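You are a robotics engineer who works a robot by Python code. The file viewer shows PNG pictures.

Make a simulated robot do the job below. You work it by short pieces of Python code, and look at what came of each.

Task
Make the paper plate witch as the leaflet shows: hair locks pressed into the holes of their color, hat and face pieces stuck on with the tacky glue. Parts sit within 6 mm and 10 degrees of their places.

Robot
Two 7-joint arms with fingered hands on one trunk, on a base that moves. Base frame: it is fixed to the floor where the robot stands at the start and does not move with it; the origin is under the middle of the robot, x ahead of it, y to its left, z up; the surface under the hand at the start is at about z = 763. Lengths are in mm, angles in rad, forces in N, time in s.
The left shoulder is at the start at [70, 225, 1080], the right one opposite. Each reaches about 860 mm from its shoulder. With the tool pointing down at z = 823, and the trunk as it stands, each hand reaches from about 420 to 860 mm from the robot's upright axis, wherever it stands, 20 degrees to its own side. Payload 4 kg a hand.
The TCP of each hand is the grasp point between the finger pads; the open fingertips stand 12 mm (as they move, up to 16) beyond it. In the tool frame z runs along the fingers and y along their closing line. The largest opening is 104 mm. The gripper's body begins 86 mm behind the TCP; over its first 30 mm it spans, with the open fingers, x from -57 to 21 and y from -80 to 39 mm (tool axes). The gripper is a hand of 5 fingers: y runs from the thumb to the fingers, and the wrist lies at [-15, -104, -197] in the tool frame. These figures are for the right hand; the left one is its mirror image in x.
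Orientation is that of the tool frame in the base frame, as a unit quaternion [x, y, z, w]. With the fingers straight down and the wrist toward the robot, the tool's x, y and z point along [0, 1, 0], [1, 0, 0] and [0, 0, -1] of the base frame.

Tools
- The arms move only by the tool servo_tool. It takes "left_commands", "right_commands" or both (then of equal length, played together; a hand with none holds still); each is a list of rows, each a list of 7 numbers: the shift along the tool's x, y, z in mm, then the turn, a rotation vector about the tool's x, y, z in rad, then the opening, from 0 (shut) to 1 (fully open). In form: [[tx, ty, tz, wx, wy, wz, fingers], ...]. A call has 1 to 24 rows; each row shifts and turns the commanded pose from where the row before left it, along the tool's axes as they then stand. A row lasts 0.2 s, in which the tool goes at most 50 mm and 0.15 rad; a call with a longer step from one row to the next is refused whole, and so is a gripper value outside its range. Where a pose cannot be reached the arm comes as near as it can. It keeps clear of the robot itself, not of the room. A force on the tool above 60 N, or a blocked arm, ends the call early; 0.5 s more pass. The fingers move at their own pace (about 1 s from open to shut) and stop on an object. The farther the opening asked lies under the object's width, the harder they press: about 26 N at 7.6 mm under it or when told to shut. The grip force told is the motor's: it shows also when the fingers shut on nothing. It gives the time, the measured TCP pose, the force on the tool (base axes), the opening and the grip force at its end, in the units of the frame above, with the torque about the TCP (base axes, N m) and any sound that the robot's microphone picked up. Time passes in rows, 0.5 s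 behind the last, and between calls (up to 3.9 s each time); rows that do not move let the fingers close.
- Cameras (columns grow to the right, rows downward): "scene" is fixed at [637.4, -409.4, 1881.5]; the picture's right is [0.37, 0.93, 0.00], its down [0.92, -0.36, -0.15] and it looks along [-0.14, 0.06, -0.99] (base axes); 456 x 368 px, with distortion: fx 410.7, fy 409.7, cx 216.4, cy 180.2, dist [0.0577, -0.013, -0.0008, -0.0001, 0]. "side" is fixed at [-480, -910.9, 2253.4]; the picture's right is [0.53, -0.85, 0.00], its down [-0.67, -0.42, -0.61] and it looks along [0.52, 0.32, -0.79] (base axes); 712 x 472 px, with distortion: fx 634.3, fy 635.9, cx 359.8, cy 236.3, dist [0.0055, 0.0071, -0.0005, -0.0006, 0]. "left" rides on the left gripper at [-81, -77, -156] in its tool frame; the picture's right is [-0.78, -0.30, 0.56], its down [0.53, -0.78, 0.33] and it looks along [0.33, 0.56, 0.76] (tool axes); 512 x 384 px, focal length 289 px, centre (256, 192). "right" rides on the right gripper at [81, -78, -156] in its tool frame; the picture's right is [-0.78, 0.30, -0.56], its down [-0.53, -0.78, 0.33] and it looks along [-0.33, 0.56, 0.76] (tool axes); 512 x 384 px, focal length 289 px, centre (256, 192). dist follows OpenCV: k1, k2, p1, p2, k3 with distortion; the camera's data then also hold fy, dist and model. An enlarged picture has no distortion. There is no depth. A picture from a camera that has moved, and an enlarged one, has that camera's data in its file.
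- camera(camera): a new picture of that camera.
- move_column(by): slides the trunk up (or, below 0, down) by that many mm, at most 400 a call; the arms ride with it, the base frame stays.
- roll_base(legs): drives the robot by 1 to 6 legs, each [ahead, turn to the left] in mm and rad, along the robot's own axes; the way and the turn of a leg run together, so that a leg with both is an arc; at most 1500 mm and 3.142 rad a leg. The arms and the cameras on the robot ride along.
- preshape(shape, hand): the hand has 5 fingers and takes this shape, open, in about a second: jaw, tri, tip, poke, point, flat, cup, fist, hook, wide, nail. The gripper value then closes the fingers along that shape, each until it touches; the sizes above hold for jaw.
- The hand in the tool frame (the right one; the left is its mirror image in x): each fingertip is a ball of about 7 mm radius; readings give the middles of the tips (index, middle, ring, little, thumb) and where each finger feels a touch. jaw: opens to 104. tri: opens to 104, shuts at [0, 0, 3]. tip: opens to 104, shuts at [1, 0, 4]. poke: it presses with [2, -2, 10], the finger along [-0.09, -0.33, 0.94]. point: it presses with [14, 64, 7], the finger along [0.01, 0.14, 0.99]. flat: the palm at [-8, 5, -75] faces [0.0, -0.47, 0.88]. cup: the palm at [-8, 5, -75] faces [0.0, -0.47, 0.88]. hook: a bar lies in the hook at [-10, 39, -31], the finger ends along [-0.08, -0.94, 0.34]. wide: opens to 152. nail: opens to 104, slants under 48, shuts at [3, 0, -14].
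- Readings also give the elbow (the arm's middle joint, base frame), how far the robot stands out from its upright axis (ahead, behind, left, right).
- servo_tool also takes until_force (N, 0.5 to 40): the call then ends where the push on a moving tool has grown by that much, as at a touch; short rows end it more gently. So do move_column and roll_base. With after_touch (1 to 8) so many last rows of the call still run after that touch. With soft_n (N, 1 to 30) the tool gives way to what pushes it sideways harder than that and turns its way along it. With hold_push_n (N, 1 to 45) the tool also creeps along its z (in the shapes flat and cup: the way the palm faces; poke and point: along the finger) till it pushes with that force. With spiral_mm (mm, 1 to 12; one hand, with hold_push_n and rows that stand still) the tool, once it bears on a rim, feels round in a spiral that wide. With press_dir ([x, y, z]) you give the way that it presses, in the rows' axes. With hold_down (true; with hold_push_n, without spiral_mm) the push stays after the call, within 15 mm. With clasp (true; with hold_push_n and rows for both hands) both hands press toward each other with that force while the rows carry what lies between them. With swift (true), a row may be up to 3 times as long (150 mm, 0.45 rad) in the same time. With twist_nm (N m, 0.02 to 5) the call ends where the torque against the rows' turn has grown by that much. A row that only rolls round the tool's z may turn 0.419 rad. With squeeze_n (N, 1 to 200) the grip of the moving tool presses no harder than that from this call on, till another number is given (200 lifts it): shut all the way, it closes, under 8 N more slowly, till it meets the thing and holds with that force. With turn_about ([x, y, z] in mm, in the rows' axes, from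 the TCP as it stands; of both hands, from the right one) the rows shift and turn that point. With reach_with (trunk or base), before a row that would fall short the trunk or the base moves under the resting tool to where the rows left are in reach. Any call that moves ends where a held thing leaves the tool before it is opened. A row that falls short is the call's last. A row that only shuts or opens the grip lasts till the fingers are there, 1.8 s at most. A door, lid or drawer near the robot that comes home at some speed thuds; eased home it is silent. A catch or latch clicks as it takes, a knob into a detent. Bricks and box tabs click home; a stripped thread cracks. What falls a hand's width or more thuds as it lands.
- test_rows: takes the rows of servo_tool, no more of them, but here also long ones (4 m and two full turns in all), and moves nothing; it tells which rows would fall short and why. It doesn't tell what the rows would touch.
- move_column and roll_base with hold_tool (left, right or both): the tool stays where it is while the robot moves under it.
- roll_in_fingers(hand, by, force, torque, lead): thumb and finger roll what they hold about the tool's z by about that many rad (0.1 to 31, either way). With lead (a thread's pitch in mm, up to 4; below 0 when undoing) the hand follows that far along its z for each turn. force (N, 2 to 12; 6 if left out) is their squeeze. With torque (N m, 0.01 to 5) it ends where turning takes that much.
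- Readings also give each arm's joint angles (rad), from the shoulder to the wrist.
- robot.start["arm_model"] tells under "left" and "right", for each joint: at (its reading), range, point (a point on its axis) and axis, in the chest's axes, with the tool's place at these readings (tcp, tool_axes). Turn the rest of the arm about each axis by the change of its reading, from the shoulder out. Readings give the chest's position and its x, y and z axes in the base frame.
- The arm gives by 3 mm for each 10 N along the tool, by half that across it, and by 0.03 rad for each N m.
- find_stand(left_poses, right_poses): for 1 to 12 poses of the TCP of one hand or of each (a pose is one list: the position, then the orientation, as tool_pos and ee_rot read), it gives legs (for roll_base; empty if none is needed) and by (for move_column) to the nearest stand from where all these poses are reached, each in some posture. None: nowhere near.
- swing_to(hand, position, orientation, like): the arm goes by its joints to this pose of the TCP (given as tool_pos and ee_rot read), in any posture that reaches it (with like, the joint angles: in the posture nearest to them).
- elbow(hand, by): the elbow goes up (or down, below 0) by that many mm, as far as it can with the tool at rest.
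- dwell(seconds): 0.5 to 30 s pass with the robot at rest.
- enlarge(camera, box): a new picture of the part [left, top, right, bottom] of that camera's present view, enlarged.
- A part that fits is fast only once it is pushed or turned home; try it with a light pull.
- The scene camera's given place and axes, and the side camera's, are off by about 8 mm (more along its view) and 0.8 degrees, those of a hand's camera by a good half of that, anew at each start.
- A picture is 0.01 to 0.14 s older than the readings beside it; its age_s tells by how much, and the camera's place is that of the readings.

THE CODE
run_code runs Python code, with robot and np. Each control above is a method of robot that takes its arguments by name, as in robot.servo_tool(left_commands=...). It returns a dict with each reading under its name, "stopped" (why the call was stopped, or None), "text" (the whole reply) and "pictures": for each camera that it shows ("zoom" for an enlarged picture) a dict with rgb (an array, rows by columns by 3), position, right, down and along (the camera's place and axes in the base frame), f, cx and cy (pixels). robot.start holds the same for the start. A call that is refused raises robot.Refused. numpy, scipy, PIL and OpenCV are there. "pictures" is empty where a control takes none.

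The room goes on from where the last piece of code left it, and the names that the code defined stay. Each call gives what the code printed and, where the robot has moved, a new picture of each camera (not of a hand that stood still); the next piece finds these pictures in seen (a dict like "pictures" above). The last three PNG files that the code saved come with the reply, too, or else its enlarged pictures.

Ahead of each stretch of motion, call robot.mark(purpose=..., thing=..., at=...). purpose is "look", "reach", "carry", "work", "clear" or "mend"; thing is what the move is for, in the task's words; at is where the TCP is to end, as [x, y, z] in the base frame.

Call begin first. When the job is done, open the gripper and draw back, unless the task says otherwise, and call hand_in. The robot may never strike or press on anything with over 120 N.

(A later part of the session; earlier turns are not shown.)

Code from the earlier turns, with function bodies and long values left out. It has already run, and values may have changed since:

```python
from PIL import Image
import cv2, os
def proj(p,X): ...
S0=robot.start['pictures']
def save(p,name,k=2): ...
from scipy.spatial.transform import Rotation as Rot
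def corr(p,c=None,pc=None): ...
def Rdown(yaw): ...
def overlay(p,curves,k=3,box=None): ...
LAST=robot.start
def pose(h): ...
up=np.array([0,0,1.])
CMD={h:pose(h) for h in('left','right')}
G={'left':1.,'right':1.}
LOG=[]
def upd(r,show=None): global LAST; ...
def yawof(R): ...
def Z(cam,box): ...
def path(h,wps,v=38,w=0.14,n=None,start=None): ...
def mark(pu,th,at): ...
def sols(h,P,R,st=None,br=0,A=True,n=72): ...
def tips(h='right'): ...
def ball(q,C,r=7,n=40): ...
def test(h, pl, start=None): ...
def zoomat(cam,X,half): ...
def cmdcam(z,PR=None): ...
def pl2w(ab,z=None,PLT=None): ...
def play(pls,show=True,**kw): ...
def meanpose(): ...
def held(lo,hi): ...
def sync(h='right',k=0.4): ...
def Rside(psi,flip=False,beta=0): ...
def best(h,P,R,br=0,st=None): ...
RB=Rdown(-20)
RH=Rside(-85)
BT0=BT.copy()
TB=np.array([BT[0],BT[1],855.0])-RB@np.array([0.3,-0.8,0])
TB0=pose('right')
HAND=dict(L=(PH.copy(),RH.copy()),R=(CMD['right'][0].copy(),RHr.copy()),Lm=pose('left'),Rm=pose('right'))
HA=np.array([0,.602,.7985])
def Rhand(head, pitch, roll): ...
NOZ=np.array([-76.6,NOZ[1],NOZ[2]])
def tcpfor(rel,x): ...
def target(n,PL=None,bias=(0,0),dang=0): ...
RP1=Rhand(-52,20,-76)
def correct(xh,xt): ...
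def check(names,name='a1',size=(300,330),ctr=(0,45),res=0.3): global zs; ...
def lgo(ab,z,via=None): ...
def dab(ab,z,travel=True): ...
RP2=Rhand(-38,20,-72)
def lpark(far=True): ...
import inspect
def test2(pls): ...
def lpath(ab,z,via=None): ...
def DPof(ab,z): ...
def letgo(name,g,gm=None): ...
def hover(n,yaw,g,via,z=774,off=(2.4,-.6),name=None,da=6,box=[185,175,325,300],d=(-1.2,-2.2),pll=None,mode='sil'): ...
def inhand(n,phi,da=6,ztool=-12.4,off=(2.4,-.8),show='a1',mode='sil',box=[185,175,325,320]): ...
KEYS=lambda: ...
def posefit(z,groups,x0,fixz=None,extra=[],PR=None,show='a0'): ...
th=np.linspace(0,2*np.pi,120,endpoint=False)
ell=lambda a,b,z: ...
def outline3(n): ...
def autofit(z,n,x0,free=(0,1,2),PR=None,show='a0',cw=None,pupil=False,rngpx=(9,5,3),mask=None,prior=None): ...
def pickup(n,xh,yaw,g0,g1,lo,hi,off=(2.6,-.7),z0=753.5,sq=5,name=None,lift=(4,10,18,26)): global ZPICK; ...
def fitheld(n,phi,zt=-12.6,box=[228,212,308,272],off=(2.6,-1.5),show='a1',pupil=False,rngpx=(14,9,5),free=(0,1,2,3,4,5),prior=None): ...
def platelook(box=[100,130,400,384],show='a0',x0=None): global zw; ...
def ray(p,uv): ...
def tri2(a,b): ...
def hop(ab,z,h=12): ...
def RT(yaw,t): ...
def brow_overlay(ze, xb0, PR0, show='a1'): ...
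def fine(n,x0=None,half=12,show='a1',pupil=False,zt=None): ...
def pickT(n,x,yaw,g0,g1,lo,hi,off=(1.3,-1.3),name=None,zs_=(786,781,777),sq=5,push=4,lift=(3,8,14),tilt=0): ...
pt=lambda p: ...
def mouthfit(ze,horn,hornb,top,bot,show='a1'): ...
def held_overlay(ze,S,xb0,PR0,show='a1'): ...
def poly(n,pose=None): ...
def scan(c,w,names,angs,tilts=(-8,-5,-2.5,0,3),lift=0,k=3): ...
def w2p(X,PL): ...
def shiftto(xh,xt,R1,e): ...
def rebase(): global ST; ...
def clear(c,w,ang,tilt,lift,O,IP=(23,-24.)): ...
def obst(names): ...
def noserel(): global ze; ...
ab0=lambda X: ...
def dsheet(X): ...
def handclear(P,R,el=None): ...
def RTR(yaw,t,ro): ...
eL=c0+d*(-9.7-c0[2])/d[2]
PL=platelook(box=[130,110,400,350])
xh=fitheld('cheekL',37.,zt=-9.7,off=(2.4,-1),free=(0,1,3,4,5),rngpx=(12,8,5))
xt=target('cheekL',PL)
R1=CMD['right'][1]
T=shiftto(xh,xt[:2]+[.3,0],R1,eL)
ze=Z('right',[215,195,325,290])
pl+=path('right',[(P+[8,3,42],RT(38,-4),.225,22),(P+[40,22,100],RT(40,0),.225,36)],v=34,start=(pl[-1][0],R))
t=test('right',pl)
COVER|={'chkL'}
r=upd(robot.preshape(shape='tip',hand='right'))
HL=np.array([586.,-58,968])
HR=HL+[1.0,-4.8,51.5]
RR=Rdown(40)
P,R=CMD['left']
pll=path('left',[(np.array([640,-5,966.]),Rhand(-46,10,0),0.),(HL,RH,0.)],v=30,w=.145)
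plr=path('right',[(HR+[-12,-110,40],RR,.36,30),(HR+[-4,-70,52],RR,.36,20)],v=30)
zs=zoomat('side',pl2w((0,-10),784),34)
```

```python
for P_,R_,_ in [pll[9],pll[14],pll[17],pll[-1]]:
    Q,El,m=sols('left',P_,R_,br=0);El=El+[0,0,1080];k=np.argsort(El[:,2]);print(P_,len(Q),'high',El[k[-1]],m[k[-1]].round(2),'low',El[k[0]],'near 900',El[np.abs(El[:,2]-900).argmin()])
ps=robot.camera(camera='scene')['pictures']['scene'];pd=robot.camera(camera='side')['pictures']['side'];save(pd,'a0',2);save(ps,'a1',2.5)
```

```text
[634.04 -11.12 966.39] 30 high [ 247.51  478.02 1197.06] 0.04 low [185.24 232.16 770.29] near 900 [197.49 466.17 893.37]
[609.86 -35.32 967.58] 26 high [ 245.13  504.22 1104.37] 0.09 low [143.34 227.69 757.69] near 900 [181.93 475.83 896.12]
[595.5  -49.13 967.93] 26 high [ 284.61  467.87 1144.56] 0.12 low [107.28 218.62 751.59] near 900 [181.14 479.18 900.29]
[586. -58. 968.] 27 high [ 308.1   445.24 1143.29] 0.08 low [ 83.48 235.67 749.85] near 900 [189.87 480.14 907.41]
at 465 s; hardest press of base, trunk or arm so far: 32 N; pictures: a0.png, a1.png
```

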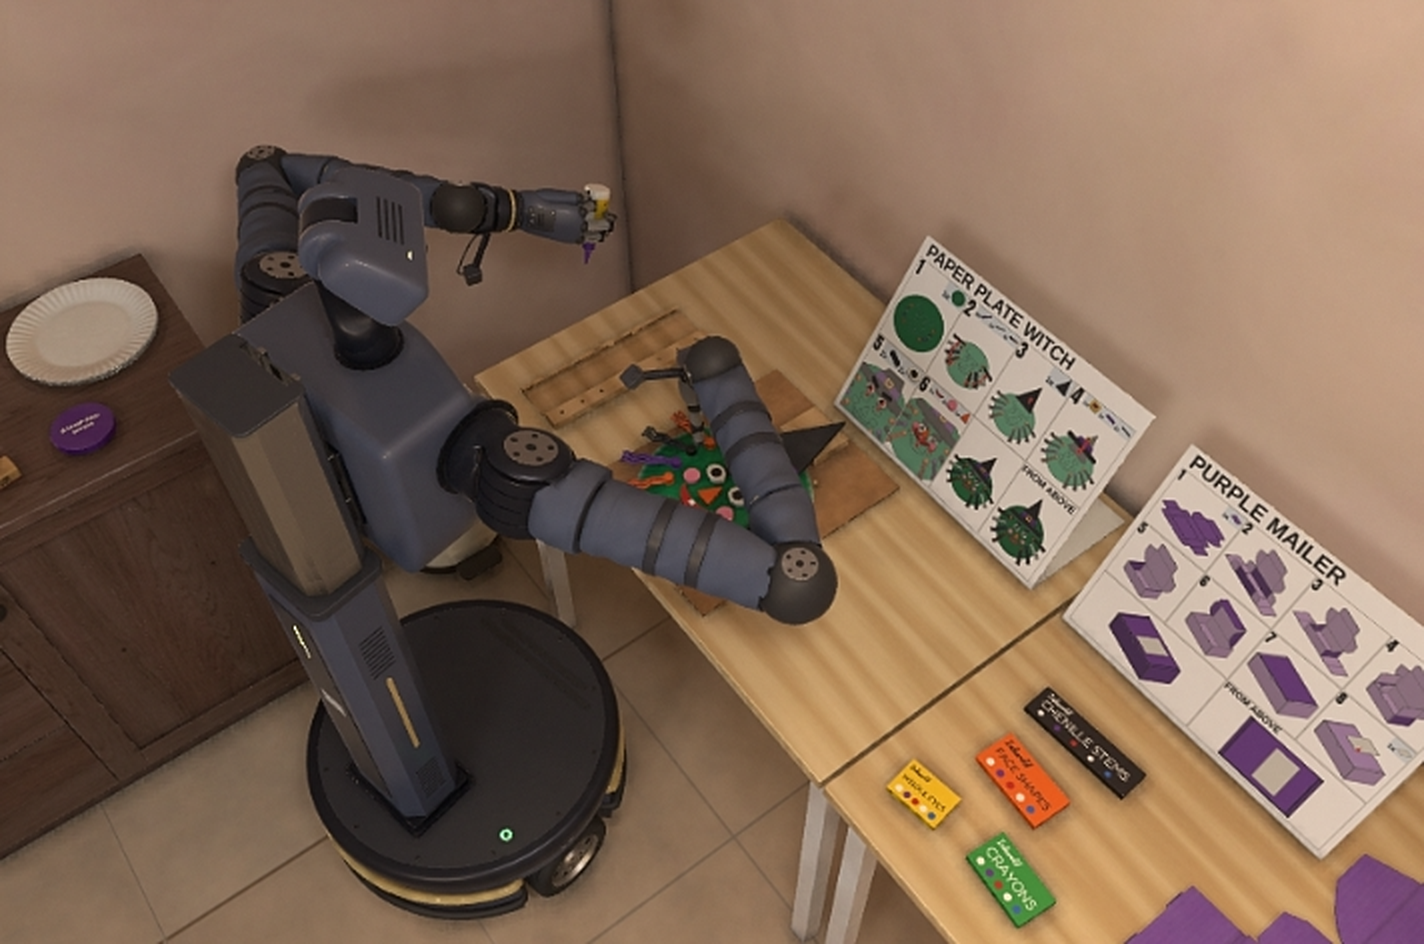

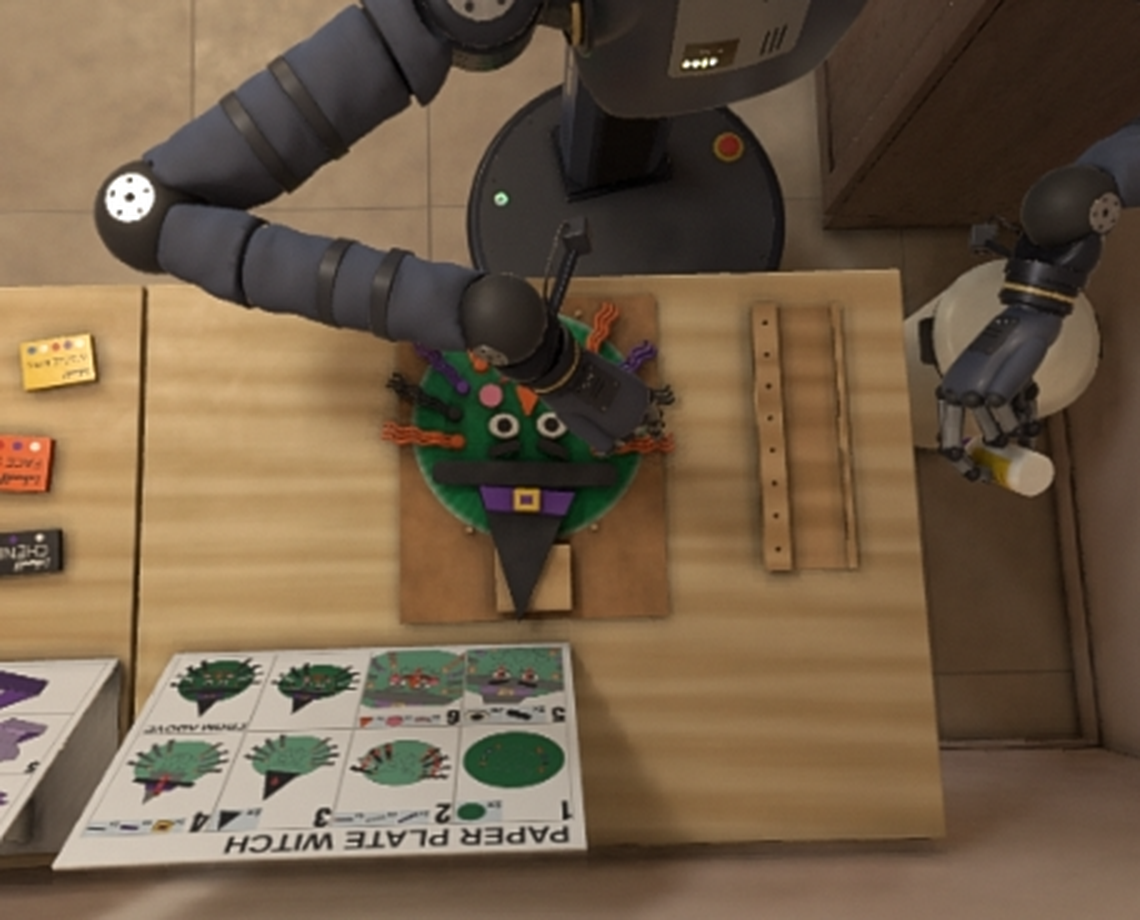

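```python
HL=np.array([590.,-62,1018]);HR=HL+[1.0,-4.8,51.5]
pll=path('left',[(np.array([648,-2,1005.]),Rhand(-44,10,0),0.),(HL,RH,0.)],v=30,w=.145)
plr=path('right',[(HR+[-40,-160,-40],RR,.5,22),(HR+[-10,-60,50],RR,.36,14),(HR+50*up,RR,.36,14)],v=22,n=len(pll)+2)
t=test2({'left':pll,'right':plr+[(HR,RR,.36)]});print(len(pll),len(plr),t[:500]);assert t.startswith('every')
# nozzle and bottle end against the right hand on the way
dmin=[]
for i in range(len(plr)):
    Pl,Rl,_=pll[min(i,len(pll)-1)];Pr,Rr,_=plr[i];Bt=Pl+np.array([[x_,1.9,3.9] for x_ in(-77,-50,0,45)])@Rl.T;Hs=Pr+np.array([[0,30,3],[0,-30,3],[0,45,-30],[0,-45,-25],[-20,15,-55]])@Rr.T
    dmin.append(round(float(np.linalg.norm(Bt[:,None]-Hs,axis=-1).min())))
print(dmin)
```

```text
20 22 every row is in reach
[279, 259, 240, 221, 204, 188, 173, 157, 142, 129, 116, 105, 93, 83, 72, 62, 53, 43, 35, 30, 29, 36]
at 465 s; hardest press of base, trunk or arm so far: 32 N; pictures: scene, side
```

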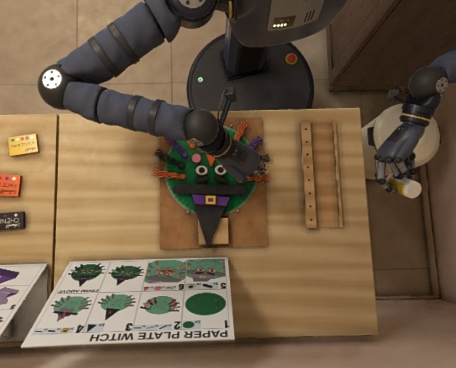

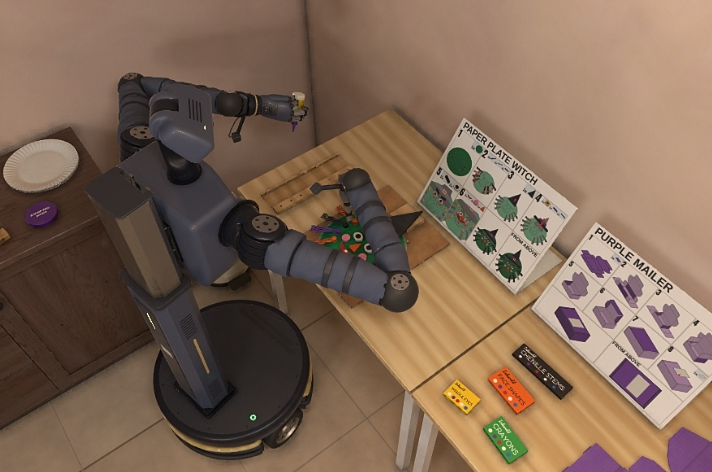

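```python
mark('reach','tacky glue',HR)
r=play({'left':pll,'right':plr});print(r['left_elbow'],r['right_elbow'],r['right_fingertips'])
Pl,Rl=pose('left');CAP=Pl+Rl@np.array([-49,1.9,4.2]);NZ=Pl+Rl@NOZ
ze=Z('right',[150,190,330,330]);cw=cmdcam(ze,meanpose())
circ=lambda X,r_:X+r_*np.c_[np.cos(th),np.sin(th),0*th][::3]
Image.fromarray(overlay(cw,[(circ(NZ,2),(0,255,0)),(circ(CAP+5*up,9.5),(0,255,255))],2)).save('a0.png');print(CAP,pose('right')[1].T@(CAP-pose('right')[0]))
zl=Z('left',[200,110,440,290]);t_=tips();Image.fromarray(overlay(zl,[(NZ,(0,255,0)),(circ(CAP,9.5),(0,255,255)),(ball(corr(zl),t_[0]),(0,255,0)),(ball(corr(zl),t_[4]),(0,255,0))],2)).save('a1.png')
```

```text
t=470.2 stop=None left P=[ 587.5  -61.6 1016.8] yaw=4.9 d=[-2.5  0.4 -1.2] F=[-0.5, -0.1, -0.6] op=31.7 gf=12.3 {'left_touch': [[-8.9, 18.5, 4.0], [10.3, 17.1, 2.5], None, None, [0.2, -20.4, 2.4]]}
t=470.2 stop=None right P=[ 591.6  -68.5 1119.8] yaw=39.9 d=[ 0.6 -1.7  0.3] F=[-0.1, -0.8, 0.5] op=38.8 gf=0.0 {'left_touch': [[-8.9, 18.5, 4.0], [10.3, 17.1, 2.5], None, None, [0.2, -20.4, 2.4]]}
[353.6, 345.3, 813.6] [431.2, -404.1, 1174.1] [[1.2, 24.8, 4.4], [-9.1, -3.5, -46.7], [-24.2, -7.4, -55.2], [-35.7, -7.5, -61.6], [0.0, -27.2, 3.4]]
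[ 589.6   -65.58 1065.81] [ 3.71  0.49 53.98]
at 470 s; hardest press of base, trunk or arm so far: 32 N; pictures: scene, right, left, side, a0.png, a1.png
```

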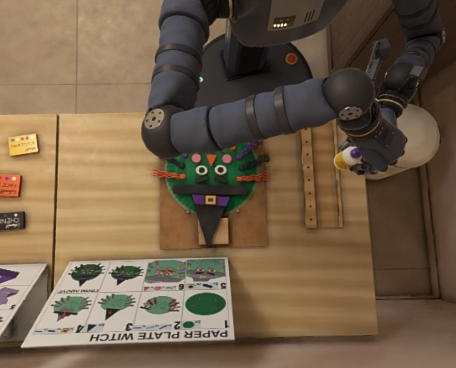

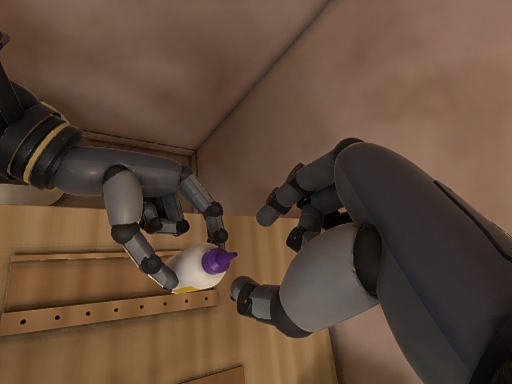

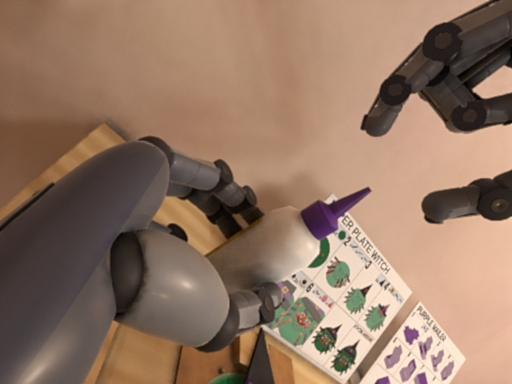

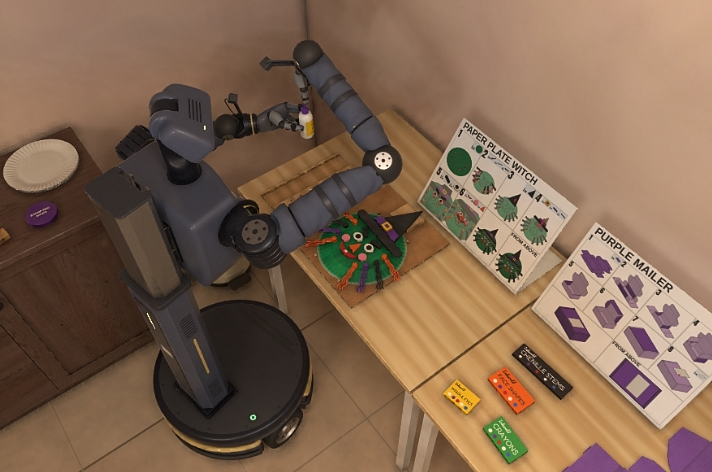

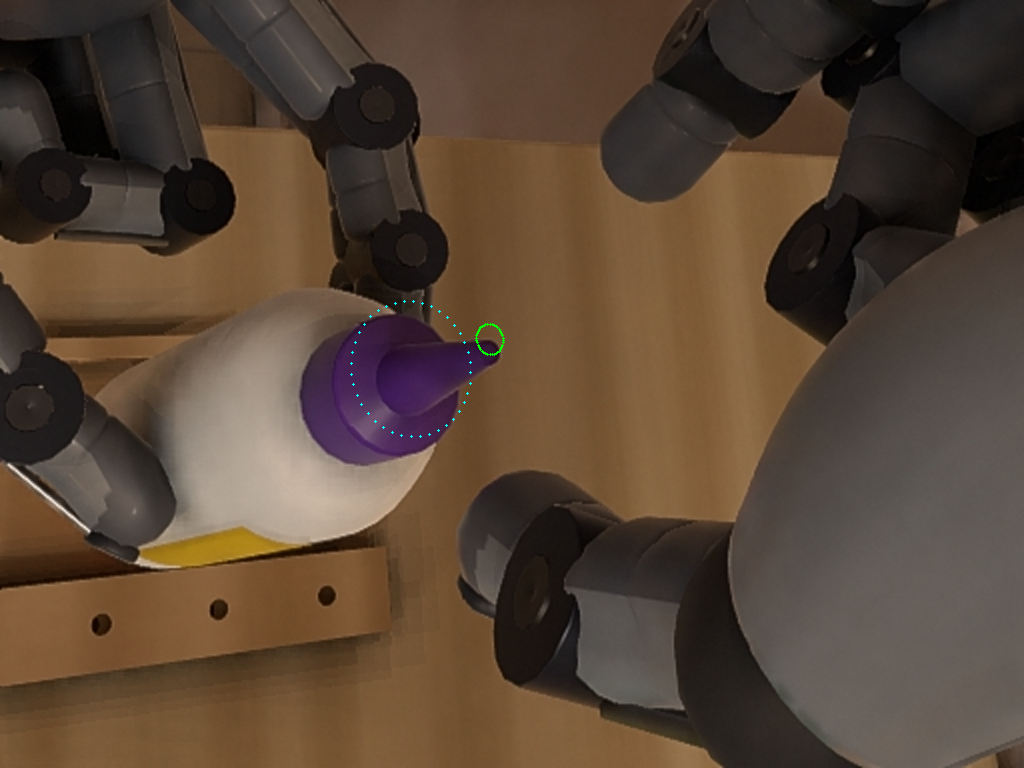

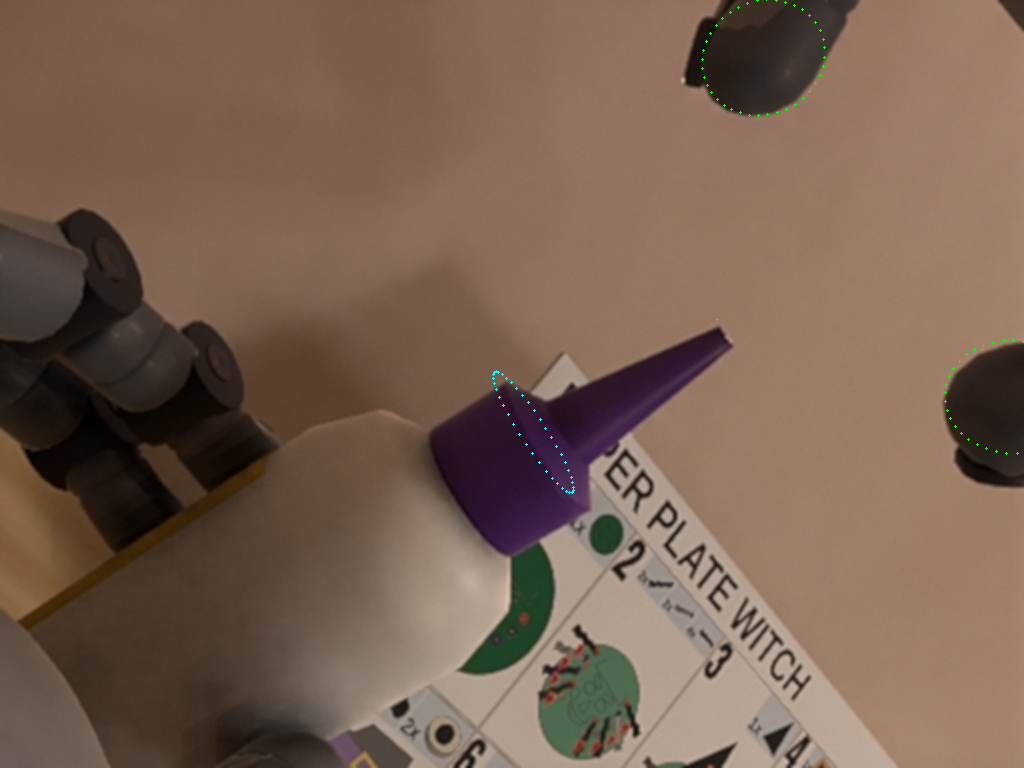

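```python
print(CMD,G)
print(HR,CAP,TB,BT0)
for c in ('right','left','scene'):
    r=robot.camera(camera=c)
    from PIL import Image
    Image.fromarray(r['pictures'][c]['rgb']).resize((r['pictures'][c]['rgb'].shape[1]*2,r['pictures'][c]['rgb'].shape[0]*2),Image.LANCZOS).save(f'/tmp/c_{c}.png')
print(r['text'])
```

```text
{'left': (array([ 590.,  -62., 1018.]), array([[ 0.  ,  1.  ,  0.09],
       [ 0.  ,  0.09, -1.  ],
       [-1.  ,  0.  , -0.  ]])), 'right': (array([ 591. ,  -66.8, 1119.5]), array([[-0.64,  0.77,  0.  ],
       [ 0.77,  0.64,  0.  ],
       [ 0.  ,  0.  , -1.  ]]))} {'left': np.float64(0.0), 'right': np.float64(0.36)}
[ 591.   -66.8 1069.5] [ 589.6   -65.58 1065.81] [ 462.41 -732.76  855.  ] [ 461.76 -732.2   883.4 ]
taken
at 470 s; hardest press of base, trunk or arm so far: 32 N; pictures: c_right.png, c_left.png, c_scene.png
```

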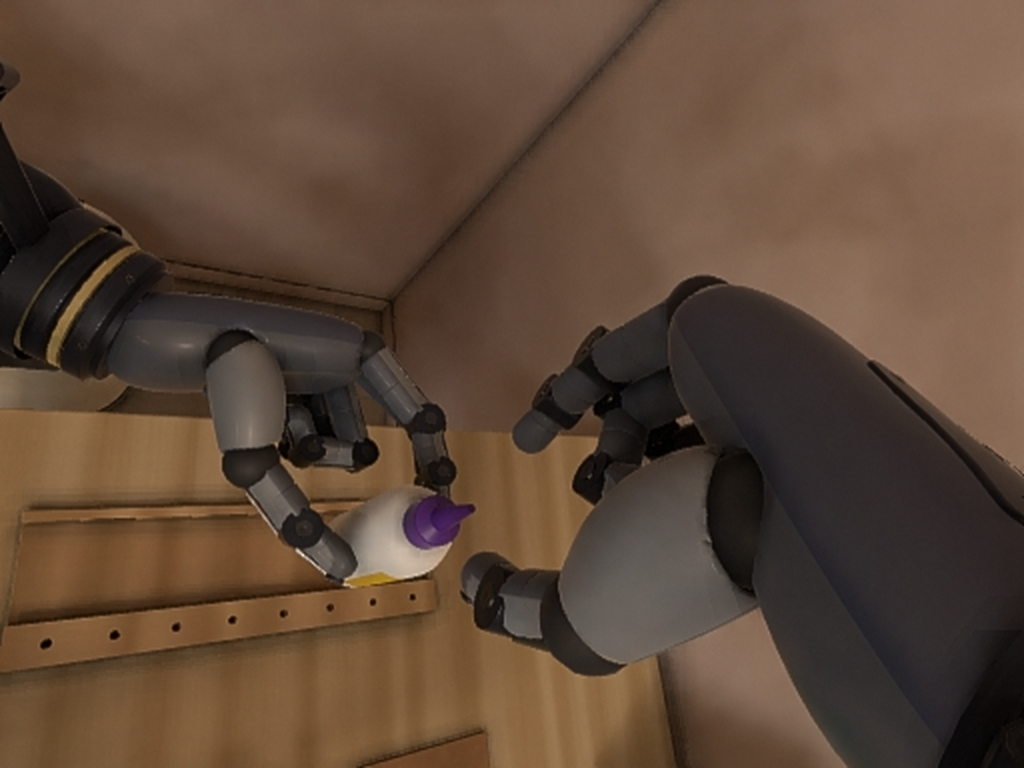

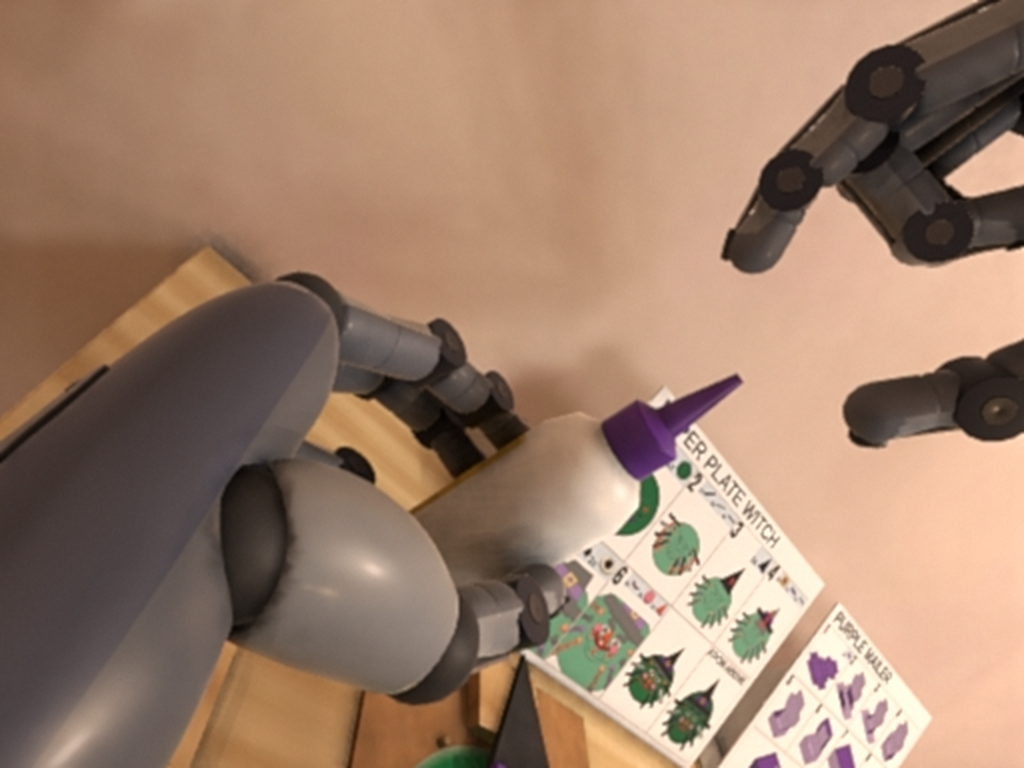

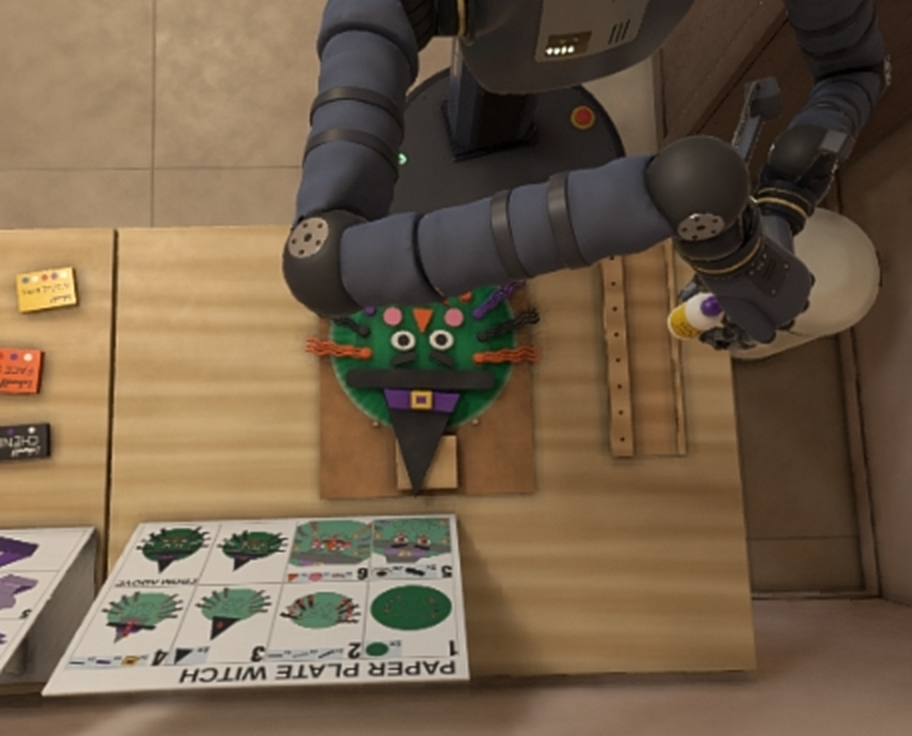

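```python
pl_=robot.camera(camera='left')['pictures']['left'];pr_=robot.camera(camera='right')['pictures']['right']
def ray_(p,uv):
    d=np.array(p['along'])+np.array(p['right'])*(uv[0]-p['cx'])/p['f']+np.array(p['down'])*(uv[1]-p['cy'])/p['f']
    return np.array(p['position'],float),d/np.linalg.norm(d)
def tri_(rs):
    A=sum(np.eye(3)-np.outer(d,d) for o,d in rs);b=sum((np.eye(3)-np.outer(d,d))@o for o,d in rs);X=np.linalg.solve(A,b)
    return X,[round(np.linalg.norm(np.cross(X-o,d)),1) for o,d in rs]
P,R=pose('right')
for nm,a,b in [('nozzle',(739/2,380/2),(472/2,510/2)),('capmid',(640/2,437/2),(434/2,521/2))]:
    X,e=tri_([ray_(pl_,a),ray_(pr_,b)]);print(nm,X,e,(X-P)@R)
print(P,LAST['right_fingertips'] if 'right_fingertips' in LAST else [k for k in LAST if 'right' in k])
Pl,Rl=pose('left');print(Pl,Rl)
z1=robot.enlarge(camera='left',box=[270,100,490,265])['pictures']['zoom'];save(z1,'z1',2)
z2=robot.enlarge(camera='right',box=[170,190,310,295])['pictures']['zoom'];save(z2,'z2',2)
```

```text
nozzle [ 588.28  -69.56 1094.27] [np.float64(2.0), np.float64(2.0)] [ 1.41 -3.15 25.53]
capmid [ 589.66  -69.5  1060.53] [np.float64(2.7), np.float64(2.7)] [ 0.69 -1.96 59.27]
[ 591.6  -68.5 1119.8] [[1.2, 24.8, 4.4], [-9.1, -3.5, -46.7], [-24.2, -7.4, -55.2], [-35.7, -7.5, -61.6], [0.0, -27.2, 3.4]]
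[ 587.5  -61.6 1016.8] [[ 0.    1.    0.08]
 [-0.    0.08 -1.  ]
 [-1.    0.    0.  ]]
at 470 s; hardest press of base, trunk or arm so far: 32 N; pictures: z1.png, z2.png
```

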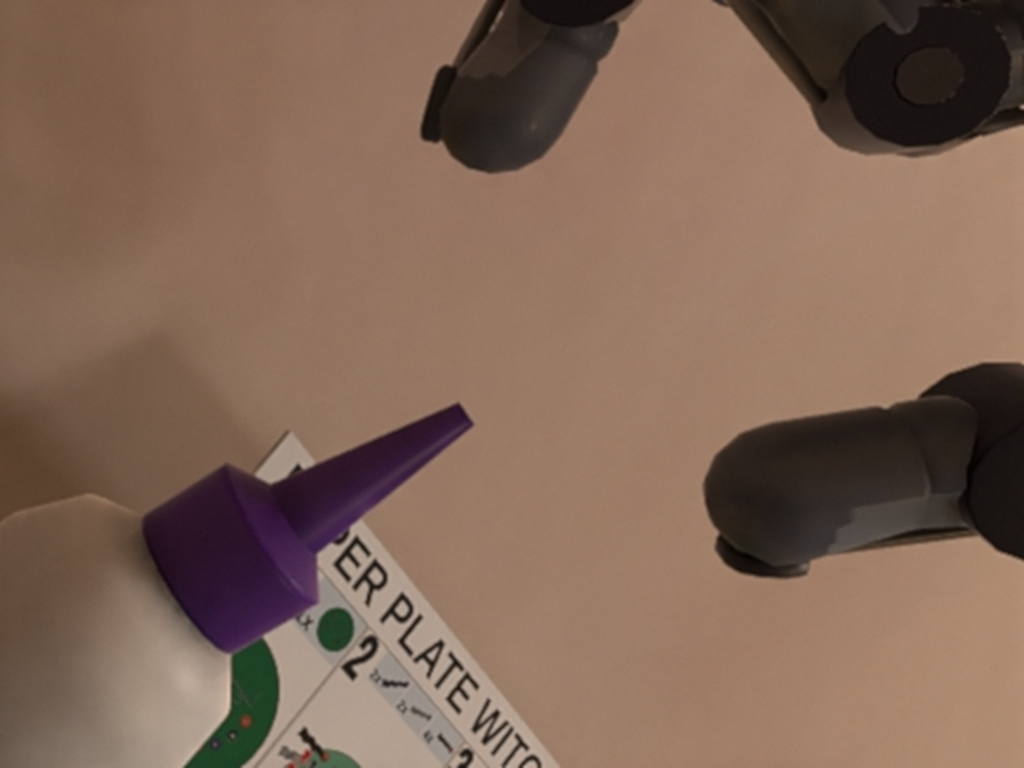

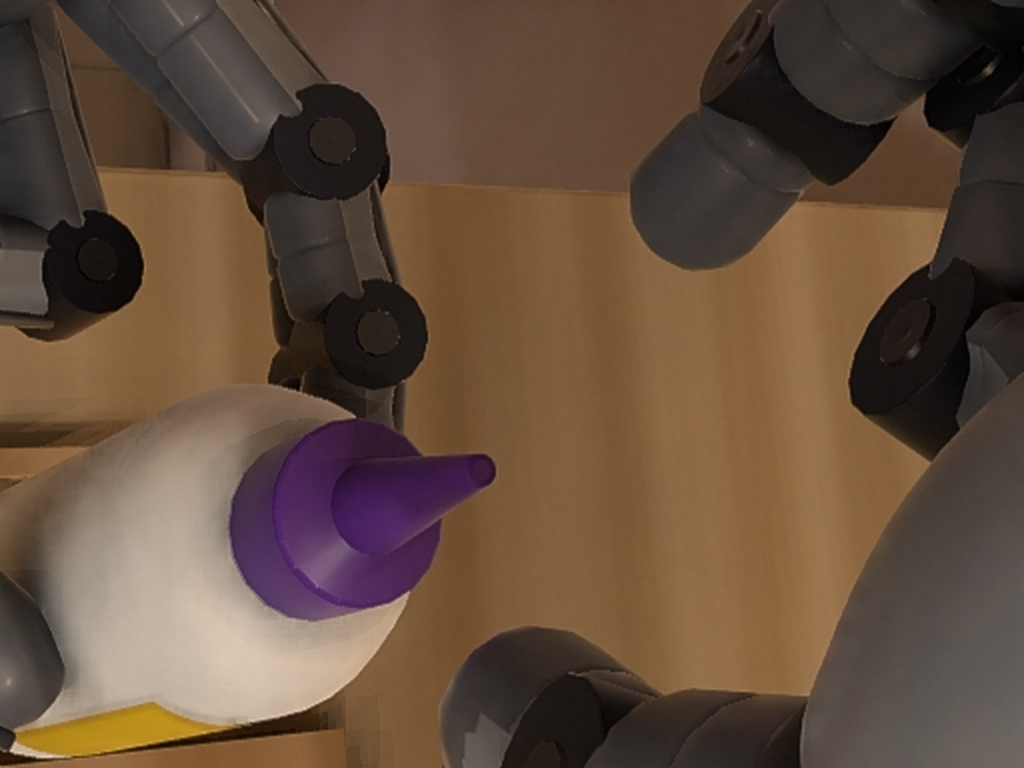

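```python
k=z1['rgb'].shape[1]/1024
def rz(z,uv): return ray_(z,(uv[0]*k,uv[1]*k))
for nm,a,b in [('index',(497,113),(695,205)),('thumb',(768,495),(520,712)),('captop',(272,535),(357,513)),('capbot',(187,586),(310,530)),('nozzle',(466,414),(483,469))]:
    X,e=tri_([rz(z1,a),rz(z2,b)]);print(nm,X,e,(X-P)@R)
def pj(z,X):
    d=X-np.array(z['position']);return np.array([z['cx']+z['f']*(d@z['right'])/(d@z['along']),z['cy']+z['f']*(d@z['down'])/(d@z['along'])])/k
for t in ([1.2,24.8,4.4],[0,-27.2,3.4]): print(pj(z1,P+R@t),pj(z2,P+R@t))
```

```text
index [ 610.64  -53.02 1116.75] [np.float64(0.1), np.float64(0.1)] [-0.34 24.54  2.98]
thumb [ 567.97  -86.13 1117.86] [np.float64(2.1), np.float64(2.1)] [  1.66 -29.43   2.02]
captop [ 588.49  -69.43 1066.23] [np.float64(2.5), np.float64(2.5)] [ 1.47 -2.83 53.57]
capbot [ 589.03  -69.79 1052.71] [np.float64(2.9), np.float64(2.9)] [ 0.89 -2.62 67.1 ]
nozzle [ 588.27  -68.95 1094.88] [np.float64(1.9), np.float64(1.9)] [ 1.88 -2.78 24.92]
[486.34 118.79] [675.67 197.69]
[738.82 465.45] [518.4  715.45]
at 470 s; hardest press of base, trunk or arm so far: 32 N; pictures: none, as the robot has not moved
```

```python
Pc,Rc=CMD['right']
HR2=Pc+Rc@np.array([0.5,-1.3,55.0])
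mark('reach','tacky glue',HR2)
pl=path('right',[(Pc+Rc@np.array([0.5,-1.3,35.]),Rc,.36,22),(HR2,Rc,.33,10)])
pl+=[(HR2,Rc,0.0)]+[(HR2,Rc,0.0)]
r=play({'right':pl},squeeze_n=12)
print(r['text'][:1500]);print(held(15,24))
```

```text
t=472.8 stop=None right P=[ 589.2  -67.1 1063.8] yaw=39.9 d=[-0.48  0.15 -0.7 ] F=[1.0, 0.6, -0.2] op=15.8 gf=6.8 {'left_touch': [[-8.4, 16.5, 4.3], [7.9, 18.0, 3.2], None, None, [0.4, -20.0, 2.8]], 'right_touch': [[1.5, 8.9, 6.1], None, None, None, [1.0, -12.0, 3.1]]}
time: 472.8
left_tool_pos: [587.5, -61.7, 1016.8]
left_ee_rot: [0.479, 0.52, -0.478, 0.522]
left_ft_force: [-1.1, -0.4, -2.0]
left_mean force: [-0.31, -0.41, -0.81]
left_torque: [0.03, 0.01, 0.01]
left_opening: 30.9
left_grasp_force: 11.7
left_shape: tri
left_fingertips: [[-7.4, 22.2, 4.1], [8.3, 23.8, 3.0], [24.9, -4.7, -65.8], [36.5, -6.3, -71.2], [0.2, -25.5, 3.3]]
left_touch: [[-8.4, 16.5, 4.3], [7.9, 18.0, 3.2], -, -, [0.4, -20.0, 2.8]]
left_joint angles: [0.307, 0.572, -0.449, 2.423, 0.408, -0.744, 1.927]
left_elbow: [353.6, 345.3, 813.6]
right_tool_pos: [589.2, -67.1, 1063.8]
right_ee_rot: [0.423, 0.906, -0.001, 0.001]
right_ft_force: [1.0, 0.6, -0.2]
right_mean force: [0.42, 0.32, 0.34]
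right_torque: [0.01, -0.03, 0.02]
right_opening: 15.8
right_grasp_force: 6.8
right_shape: tip
right_fingertips: [[0.9, 13.0, 3.5], [-8.7, -4.3, -50.6], [-24.9, -7.6, -58.2], [-36.1, -8.1, -63.8], [-0.2, -18.1, 2.2]]
right_touch: [[1.5, 8.9, 6.1], -, -, -, [1.0, -12.0, 3.1]]
right_joint angles: [1.749, 0.431, -1.196, 1.831, 1.491, -1.419, 0.586]
right_elbow: [432.4, -418.0, 1141.6]
right joints allow a turn about the tool's z of: [2.443, -2.094]
trunk travel left (down, up): [-574.0, 366.0]
robot x, y, heading: [117.6, -20.8, -0.158]
stands out: [534.0, 270.0, 472.0, 416.0]
chest position: [120.5, -18.4, 1078.5]
chest axes: [[0.9874, -0.158, -0.0002], [0.158, 0.9874, 0.0], [0.0002, 0.0, 1.0]]
hardest press of base, trunk or arm so far: 32 N
stops so far: 1
True
at 473 s; hardest press of base, trunk or arm so far: 32 N; pictures: scene, right, side
```

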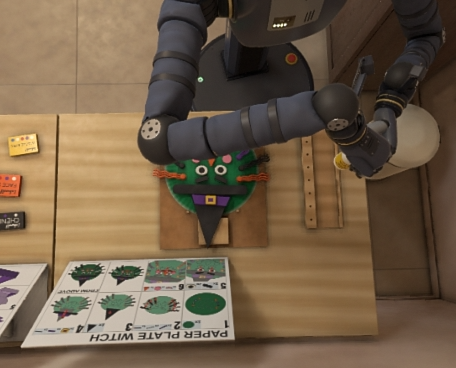

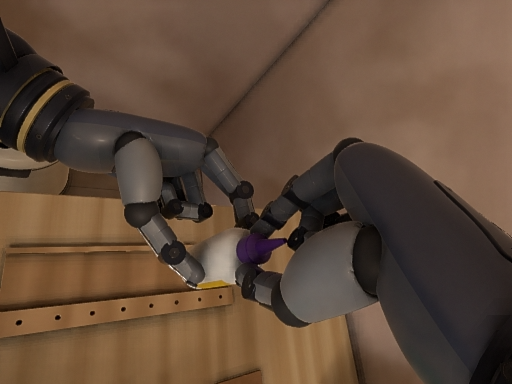

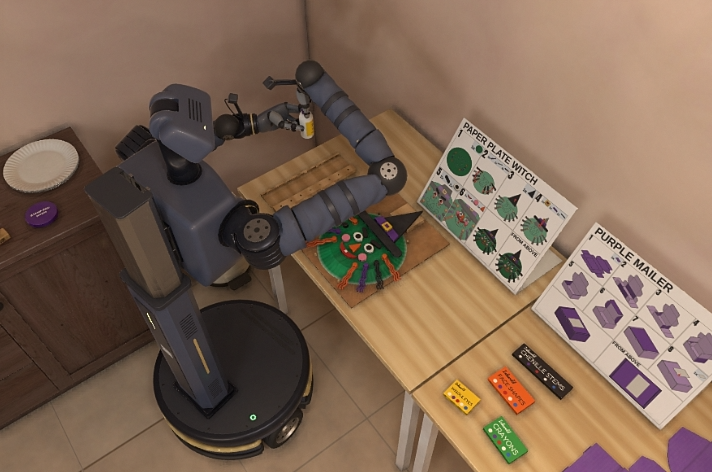

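```python
for i,l in enumerate(LOG):
    t=l.get('right_touch')
    if t and t[0] is not None and t[4] is not None and 15<t[0][1]-t[4][1]<26 and l.get('right_shape')=='tip':
        print(i,l['time'],l['right_tool_pos'],l['right_opening'],l['right_grasp_force'],t[0],t[4],l['right_ft_force'])
z1=robot.enlarge(camera='left',box=[240,130,440,280])['pictures']['zoom'];save(z1,'z1',2)
z2=robot.enlarge(camera='right',box=[180,190,320,295])['pictures']['zoom'];save(z2,'z2',2)
print(RB,TB)
```

```text
14 30.6 [488.7, -58.4, 788.6] 8.0 5.1 [1.7, 8.1, 6.1] [1.3, -8.2, 3.7] [0.5, -1.1, 2.6]
76 173.4 [464.0, -731.3, 855.4] 15.6 4.7 [-0.2, 11.1, 4.0] [-0.6, -9.5, 3.5] [0.1, 1.0, 0.2]
77 174.9 [462.2, -732.6, 873.8] 16.8 11.2 [-1.2, 10.9, 4.2] [-0.1, -9.2, 2.4] [0.7, 0.6, -0.6]
78 179.6 [481.2, -139.4, 993.6] 15.5 12.0 [0.5, 11.0, 4.2] [0.2, -7.9, 3.0] [0.1, -0.4, -1.4]
79 181.4 [482.0, -139.7, 993.7] 15.5 12.1 [-0.1, 10.9, 3.9] [0.2, -8.5, 2.6] [0.6, 0.0, -0.4]
80 182.4 [482.1, -139.4, 993.3] 15.5 11.9 [0.2, 11.2, 4.0] [0.0, -8.1, 3.1] [-0.4, 0.3, -1.2]
81 184.2 [476.2, -35.8, 999.9] 16.4 11.4 [0.1, 11.3, 3.6] [0.7, -8.9, 3.5] [0.3, 0.0, 0.1]
82 186.9 [475.8, -35.7, 999.8] 16.5 12.2 [0.8, 10.3, 4.0] [0.0, -9.1, 2.9] [-2.0, 0.2, -0.1]
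236 472.8 [589.2, -67.1, 1063.8] 15.8 6.8 [1.5, 8.9, 6.1] [1.0, -12.0, 3.1] [1.0, 0.6, -0.2]
[[ 0.34  0.94  0.  ]
 [ 0.94 -0.34  0.  ]
 [ 0.    0.   -1.  ]] [ 462.41 -732.76  855.  ]
at 473 s; hardest press of base, trunk or arm so far: 32 N; pictures: z1.png, z2.png
```

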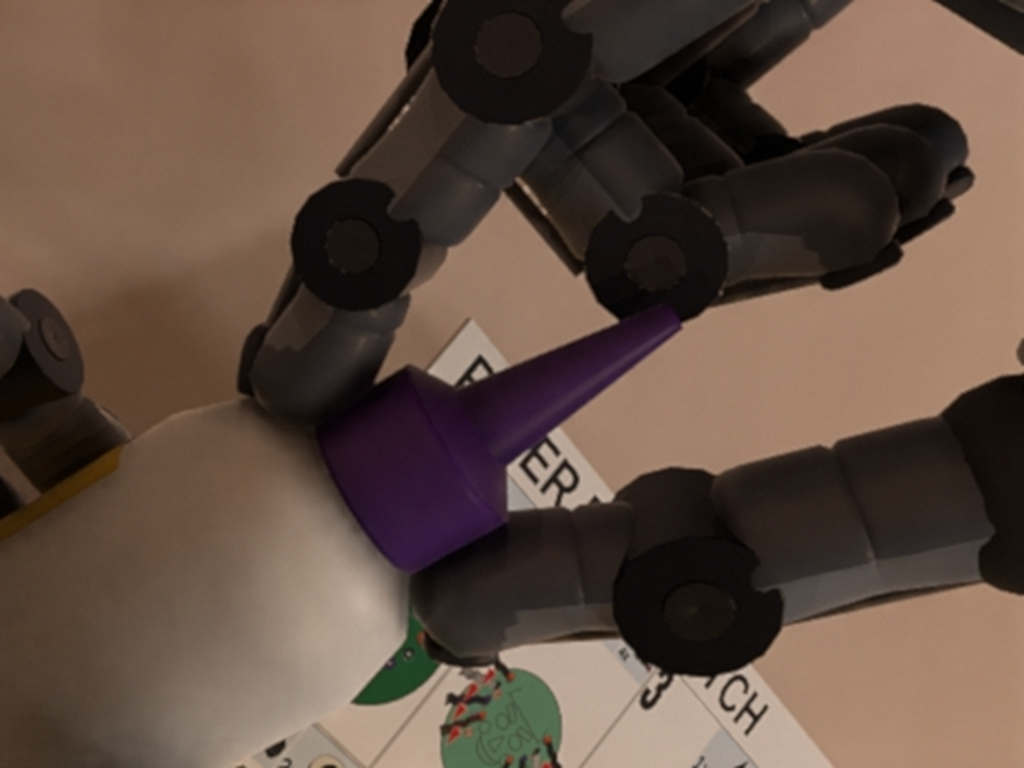

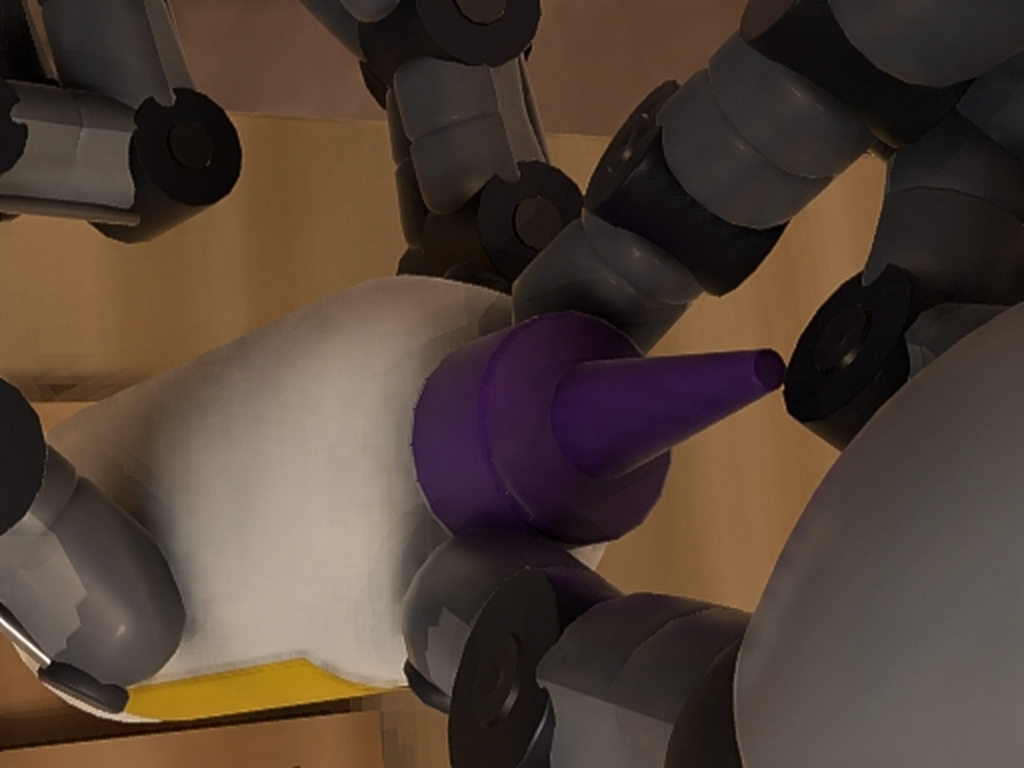

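```python
Pc,Rc=CMD['right'];Pl,Rl=CMD['left']
A=Pc+Rl[:,2]*85
OV=np.r_[TB[:2],900.]
wps=[(A,Rc,0.,24),(np.array([535,-400,1040.]),Rdown(15),0.,42),(np.array([470,-690,950.]),Rdown(-17),0.,40),(OV,RB,0.,22),(np.r_[TB[:2],868.],RB,0.,13)]
plR=path('right',wps)
print(len(plR),test('right',plR))
print([handclear(p[0],p[1]) for p in plR[::3]])
mark('clear','tacky glue',Pl)
r=play({'left':[(Pl,Rl,0.),(Pl,Rl,0.),(Pl,Rl,.75)]})
print(r['right_grasp_force'],r['right_touch'],r['left_opening'],r['left_touch'],r['right_ft_force'],r['left_fingertips'])
```

```text
23 every row is in reach
[(np.float64(375.0), 1, np.float64(353.0)), (np.float64(313.0), 1, np.float64(323.0)), (np.float64(258.0), 1, np.float64(310.0)), (np.float64(235.0), 6, np.float64(304.0)), (np.float64(201.0), 5, np.float64(284.0)), (np.float64(163.0), 5, np.float64(264.0)), (np.float64(129.0), 5, np.float64(251.0)), (np.float64(103.0), 5, np.float64(248.0))]
t=474.9 stop=None left P=[ 587.7  -61.4 1016.9] yaw=4.9 d=[-2.3  0.6 -1.1] F=[0.2, -0.6, -0.6] op=80.5 gf=0.1 {'right_touch': [[1.0, 8.5, 4.4], None, None, None, [1.9, -12.2, 2.8]]}
Traceback (most recent call last):
  File "code187", line 10, in <module>
    print(r['right_grasp_force'],r['right_touch'],r['left_opening'],r['left_touch'],r['right_ft_force'],r['left_fingertips'])
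                                                                    ~^^^^^^^^^^^^^^
KeyError: 'left_touch'
at 475 s; hardest press of base, trunk or arm so far: 32 N; pictures: scene, left, side
```

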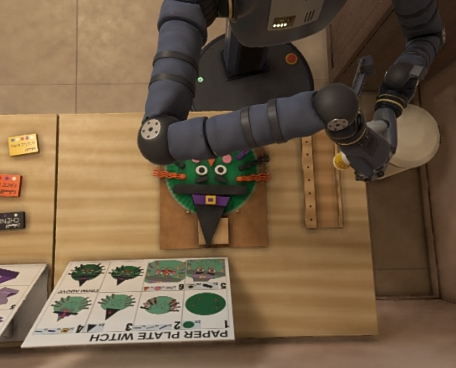

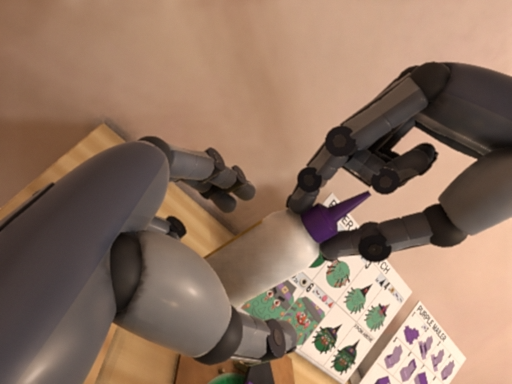

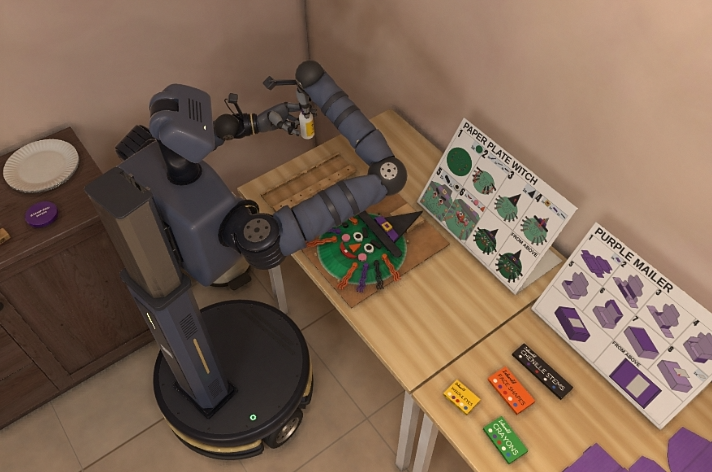

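```python
print(LAST['right_grasp_force'],LAST['right_touch'])
mark('carry','tacky glue',TB)
r=play({'right':plR})
print(r['left_elbow'],r['right_grasp_force'],r['right_fingertips'])
b0=proj(corr(S0['scene']),np.r_[BT0[:2],820.]);print(b0)
s0=S0['scene']['rgb'];c=np.round(b0).astype(int)
crop=lambda im,c,h:cv2.resize(im[max(0,c[1]-h):c[1]+h,max(0,c[0]-h):c[0]+h],None,fx=8,fy=8,interpolation=cv2.INTER_CUBIC)
b1=proj(corr(S0['side']),np.r_[BT0[:2],820.]);c1=np.round(b1).astype(int)
a=np.hstack([crop(S0['side']['rgb'],c1,36),crop(r['pictures']['side']['rgb'],c1,36)])
b=np.hstack([crop(s0,c,36),crop(r['pictures']['scene']['rgb'],c,36)])
save(np.vstack([a,b]) if a.shape[1]==b.shape[1] else a,'cmp',1)
```

```text
5.4 [[1.0, 8.5, 4.4], None, None, None, [1.9, -12.2, 2.8]]
t=480.2 stop=None right P=[ 460.6 -732.8  866.7] yaw=-20.0 d=[-1.81 -0.04 -1.3 ] F=[-1.1, 0.7, 0.8] op=15.4 gf=5.3 {'right_touch': [[1.5, 7.4, 3.8], None, None, None, [1.5, -10.7, 2.4]]}
[352.9, 344.1, 816.2] 5.3 [[0.9, 13.0, 3.5], [-9.1, -3.1, -57.9], [-24.3, -4.5, -65.1], [-37.4, -5.6, -70.7], [1.1, -16.7, 2.8]]
[ 66.46 225.59]
Traceback (most recent call last):
  File "code188", line 9, in <module>
    a=np.hstack([crop(S0['side']['rgb'],c1,36),crop(r['pictures']['side']['rgb'],c1,36)])
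                                                    ~~~~~~~~~~~~~^^^^^^^^
KeyError: 'side'
at 480 s; hardest press of base, trunk or arm so far: 32 N; pictures: scene, right, side
```

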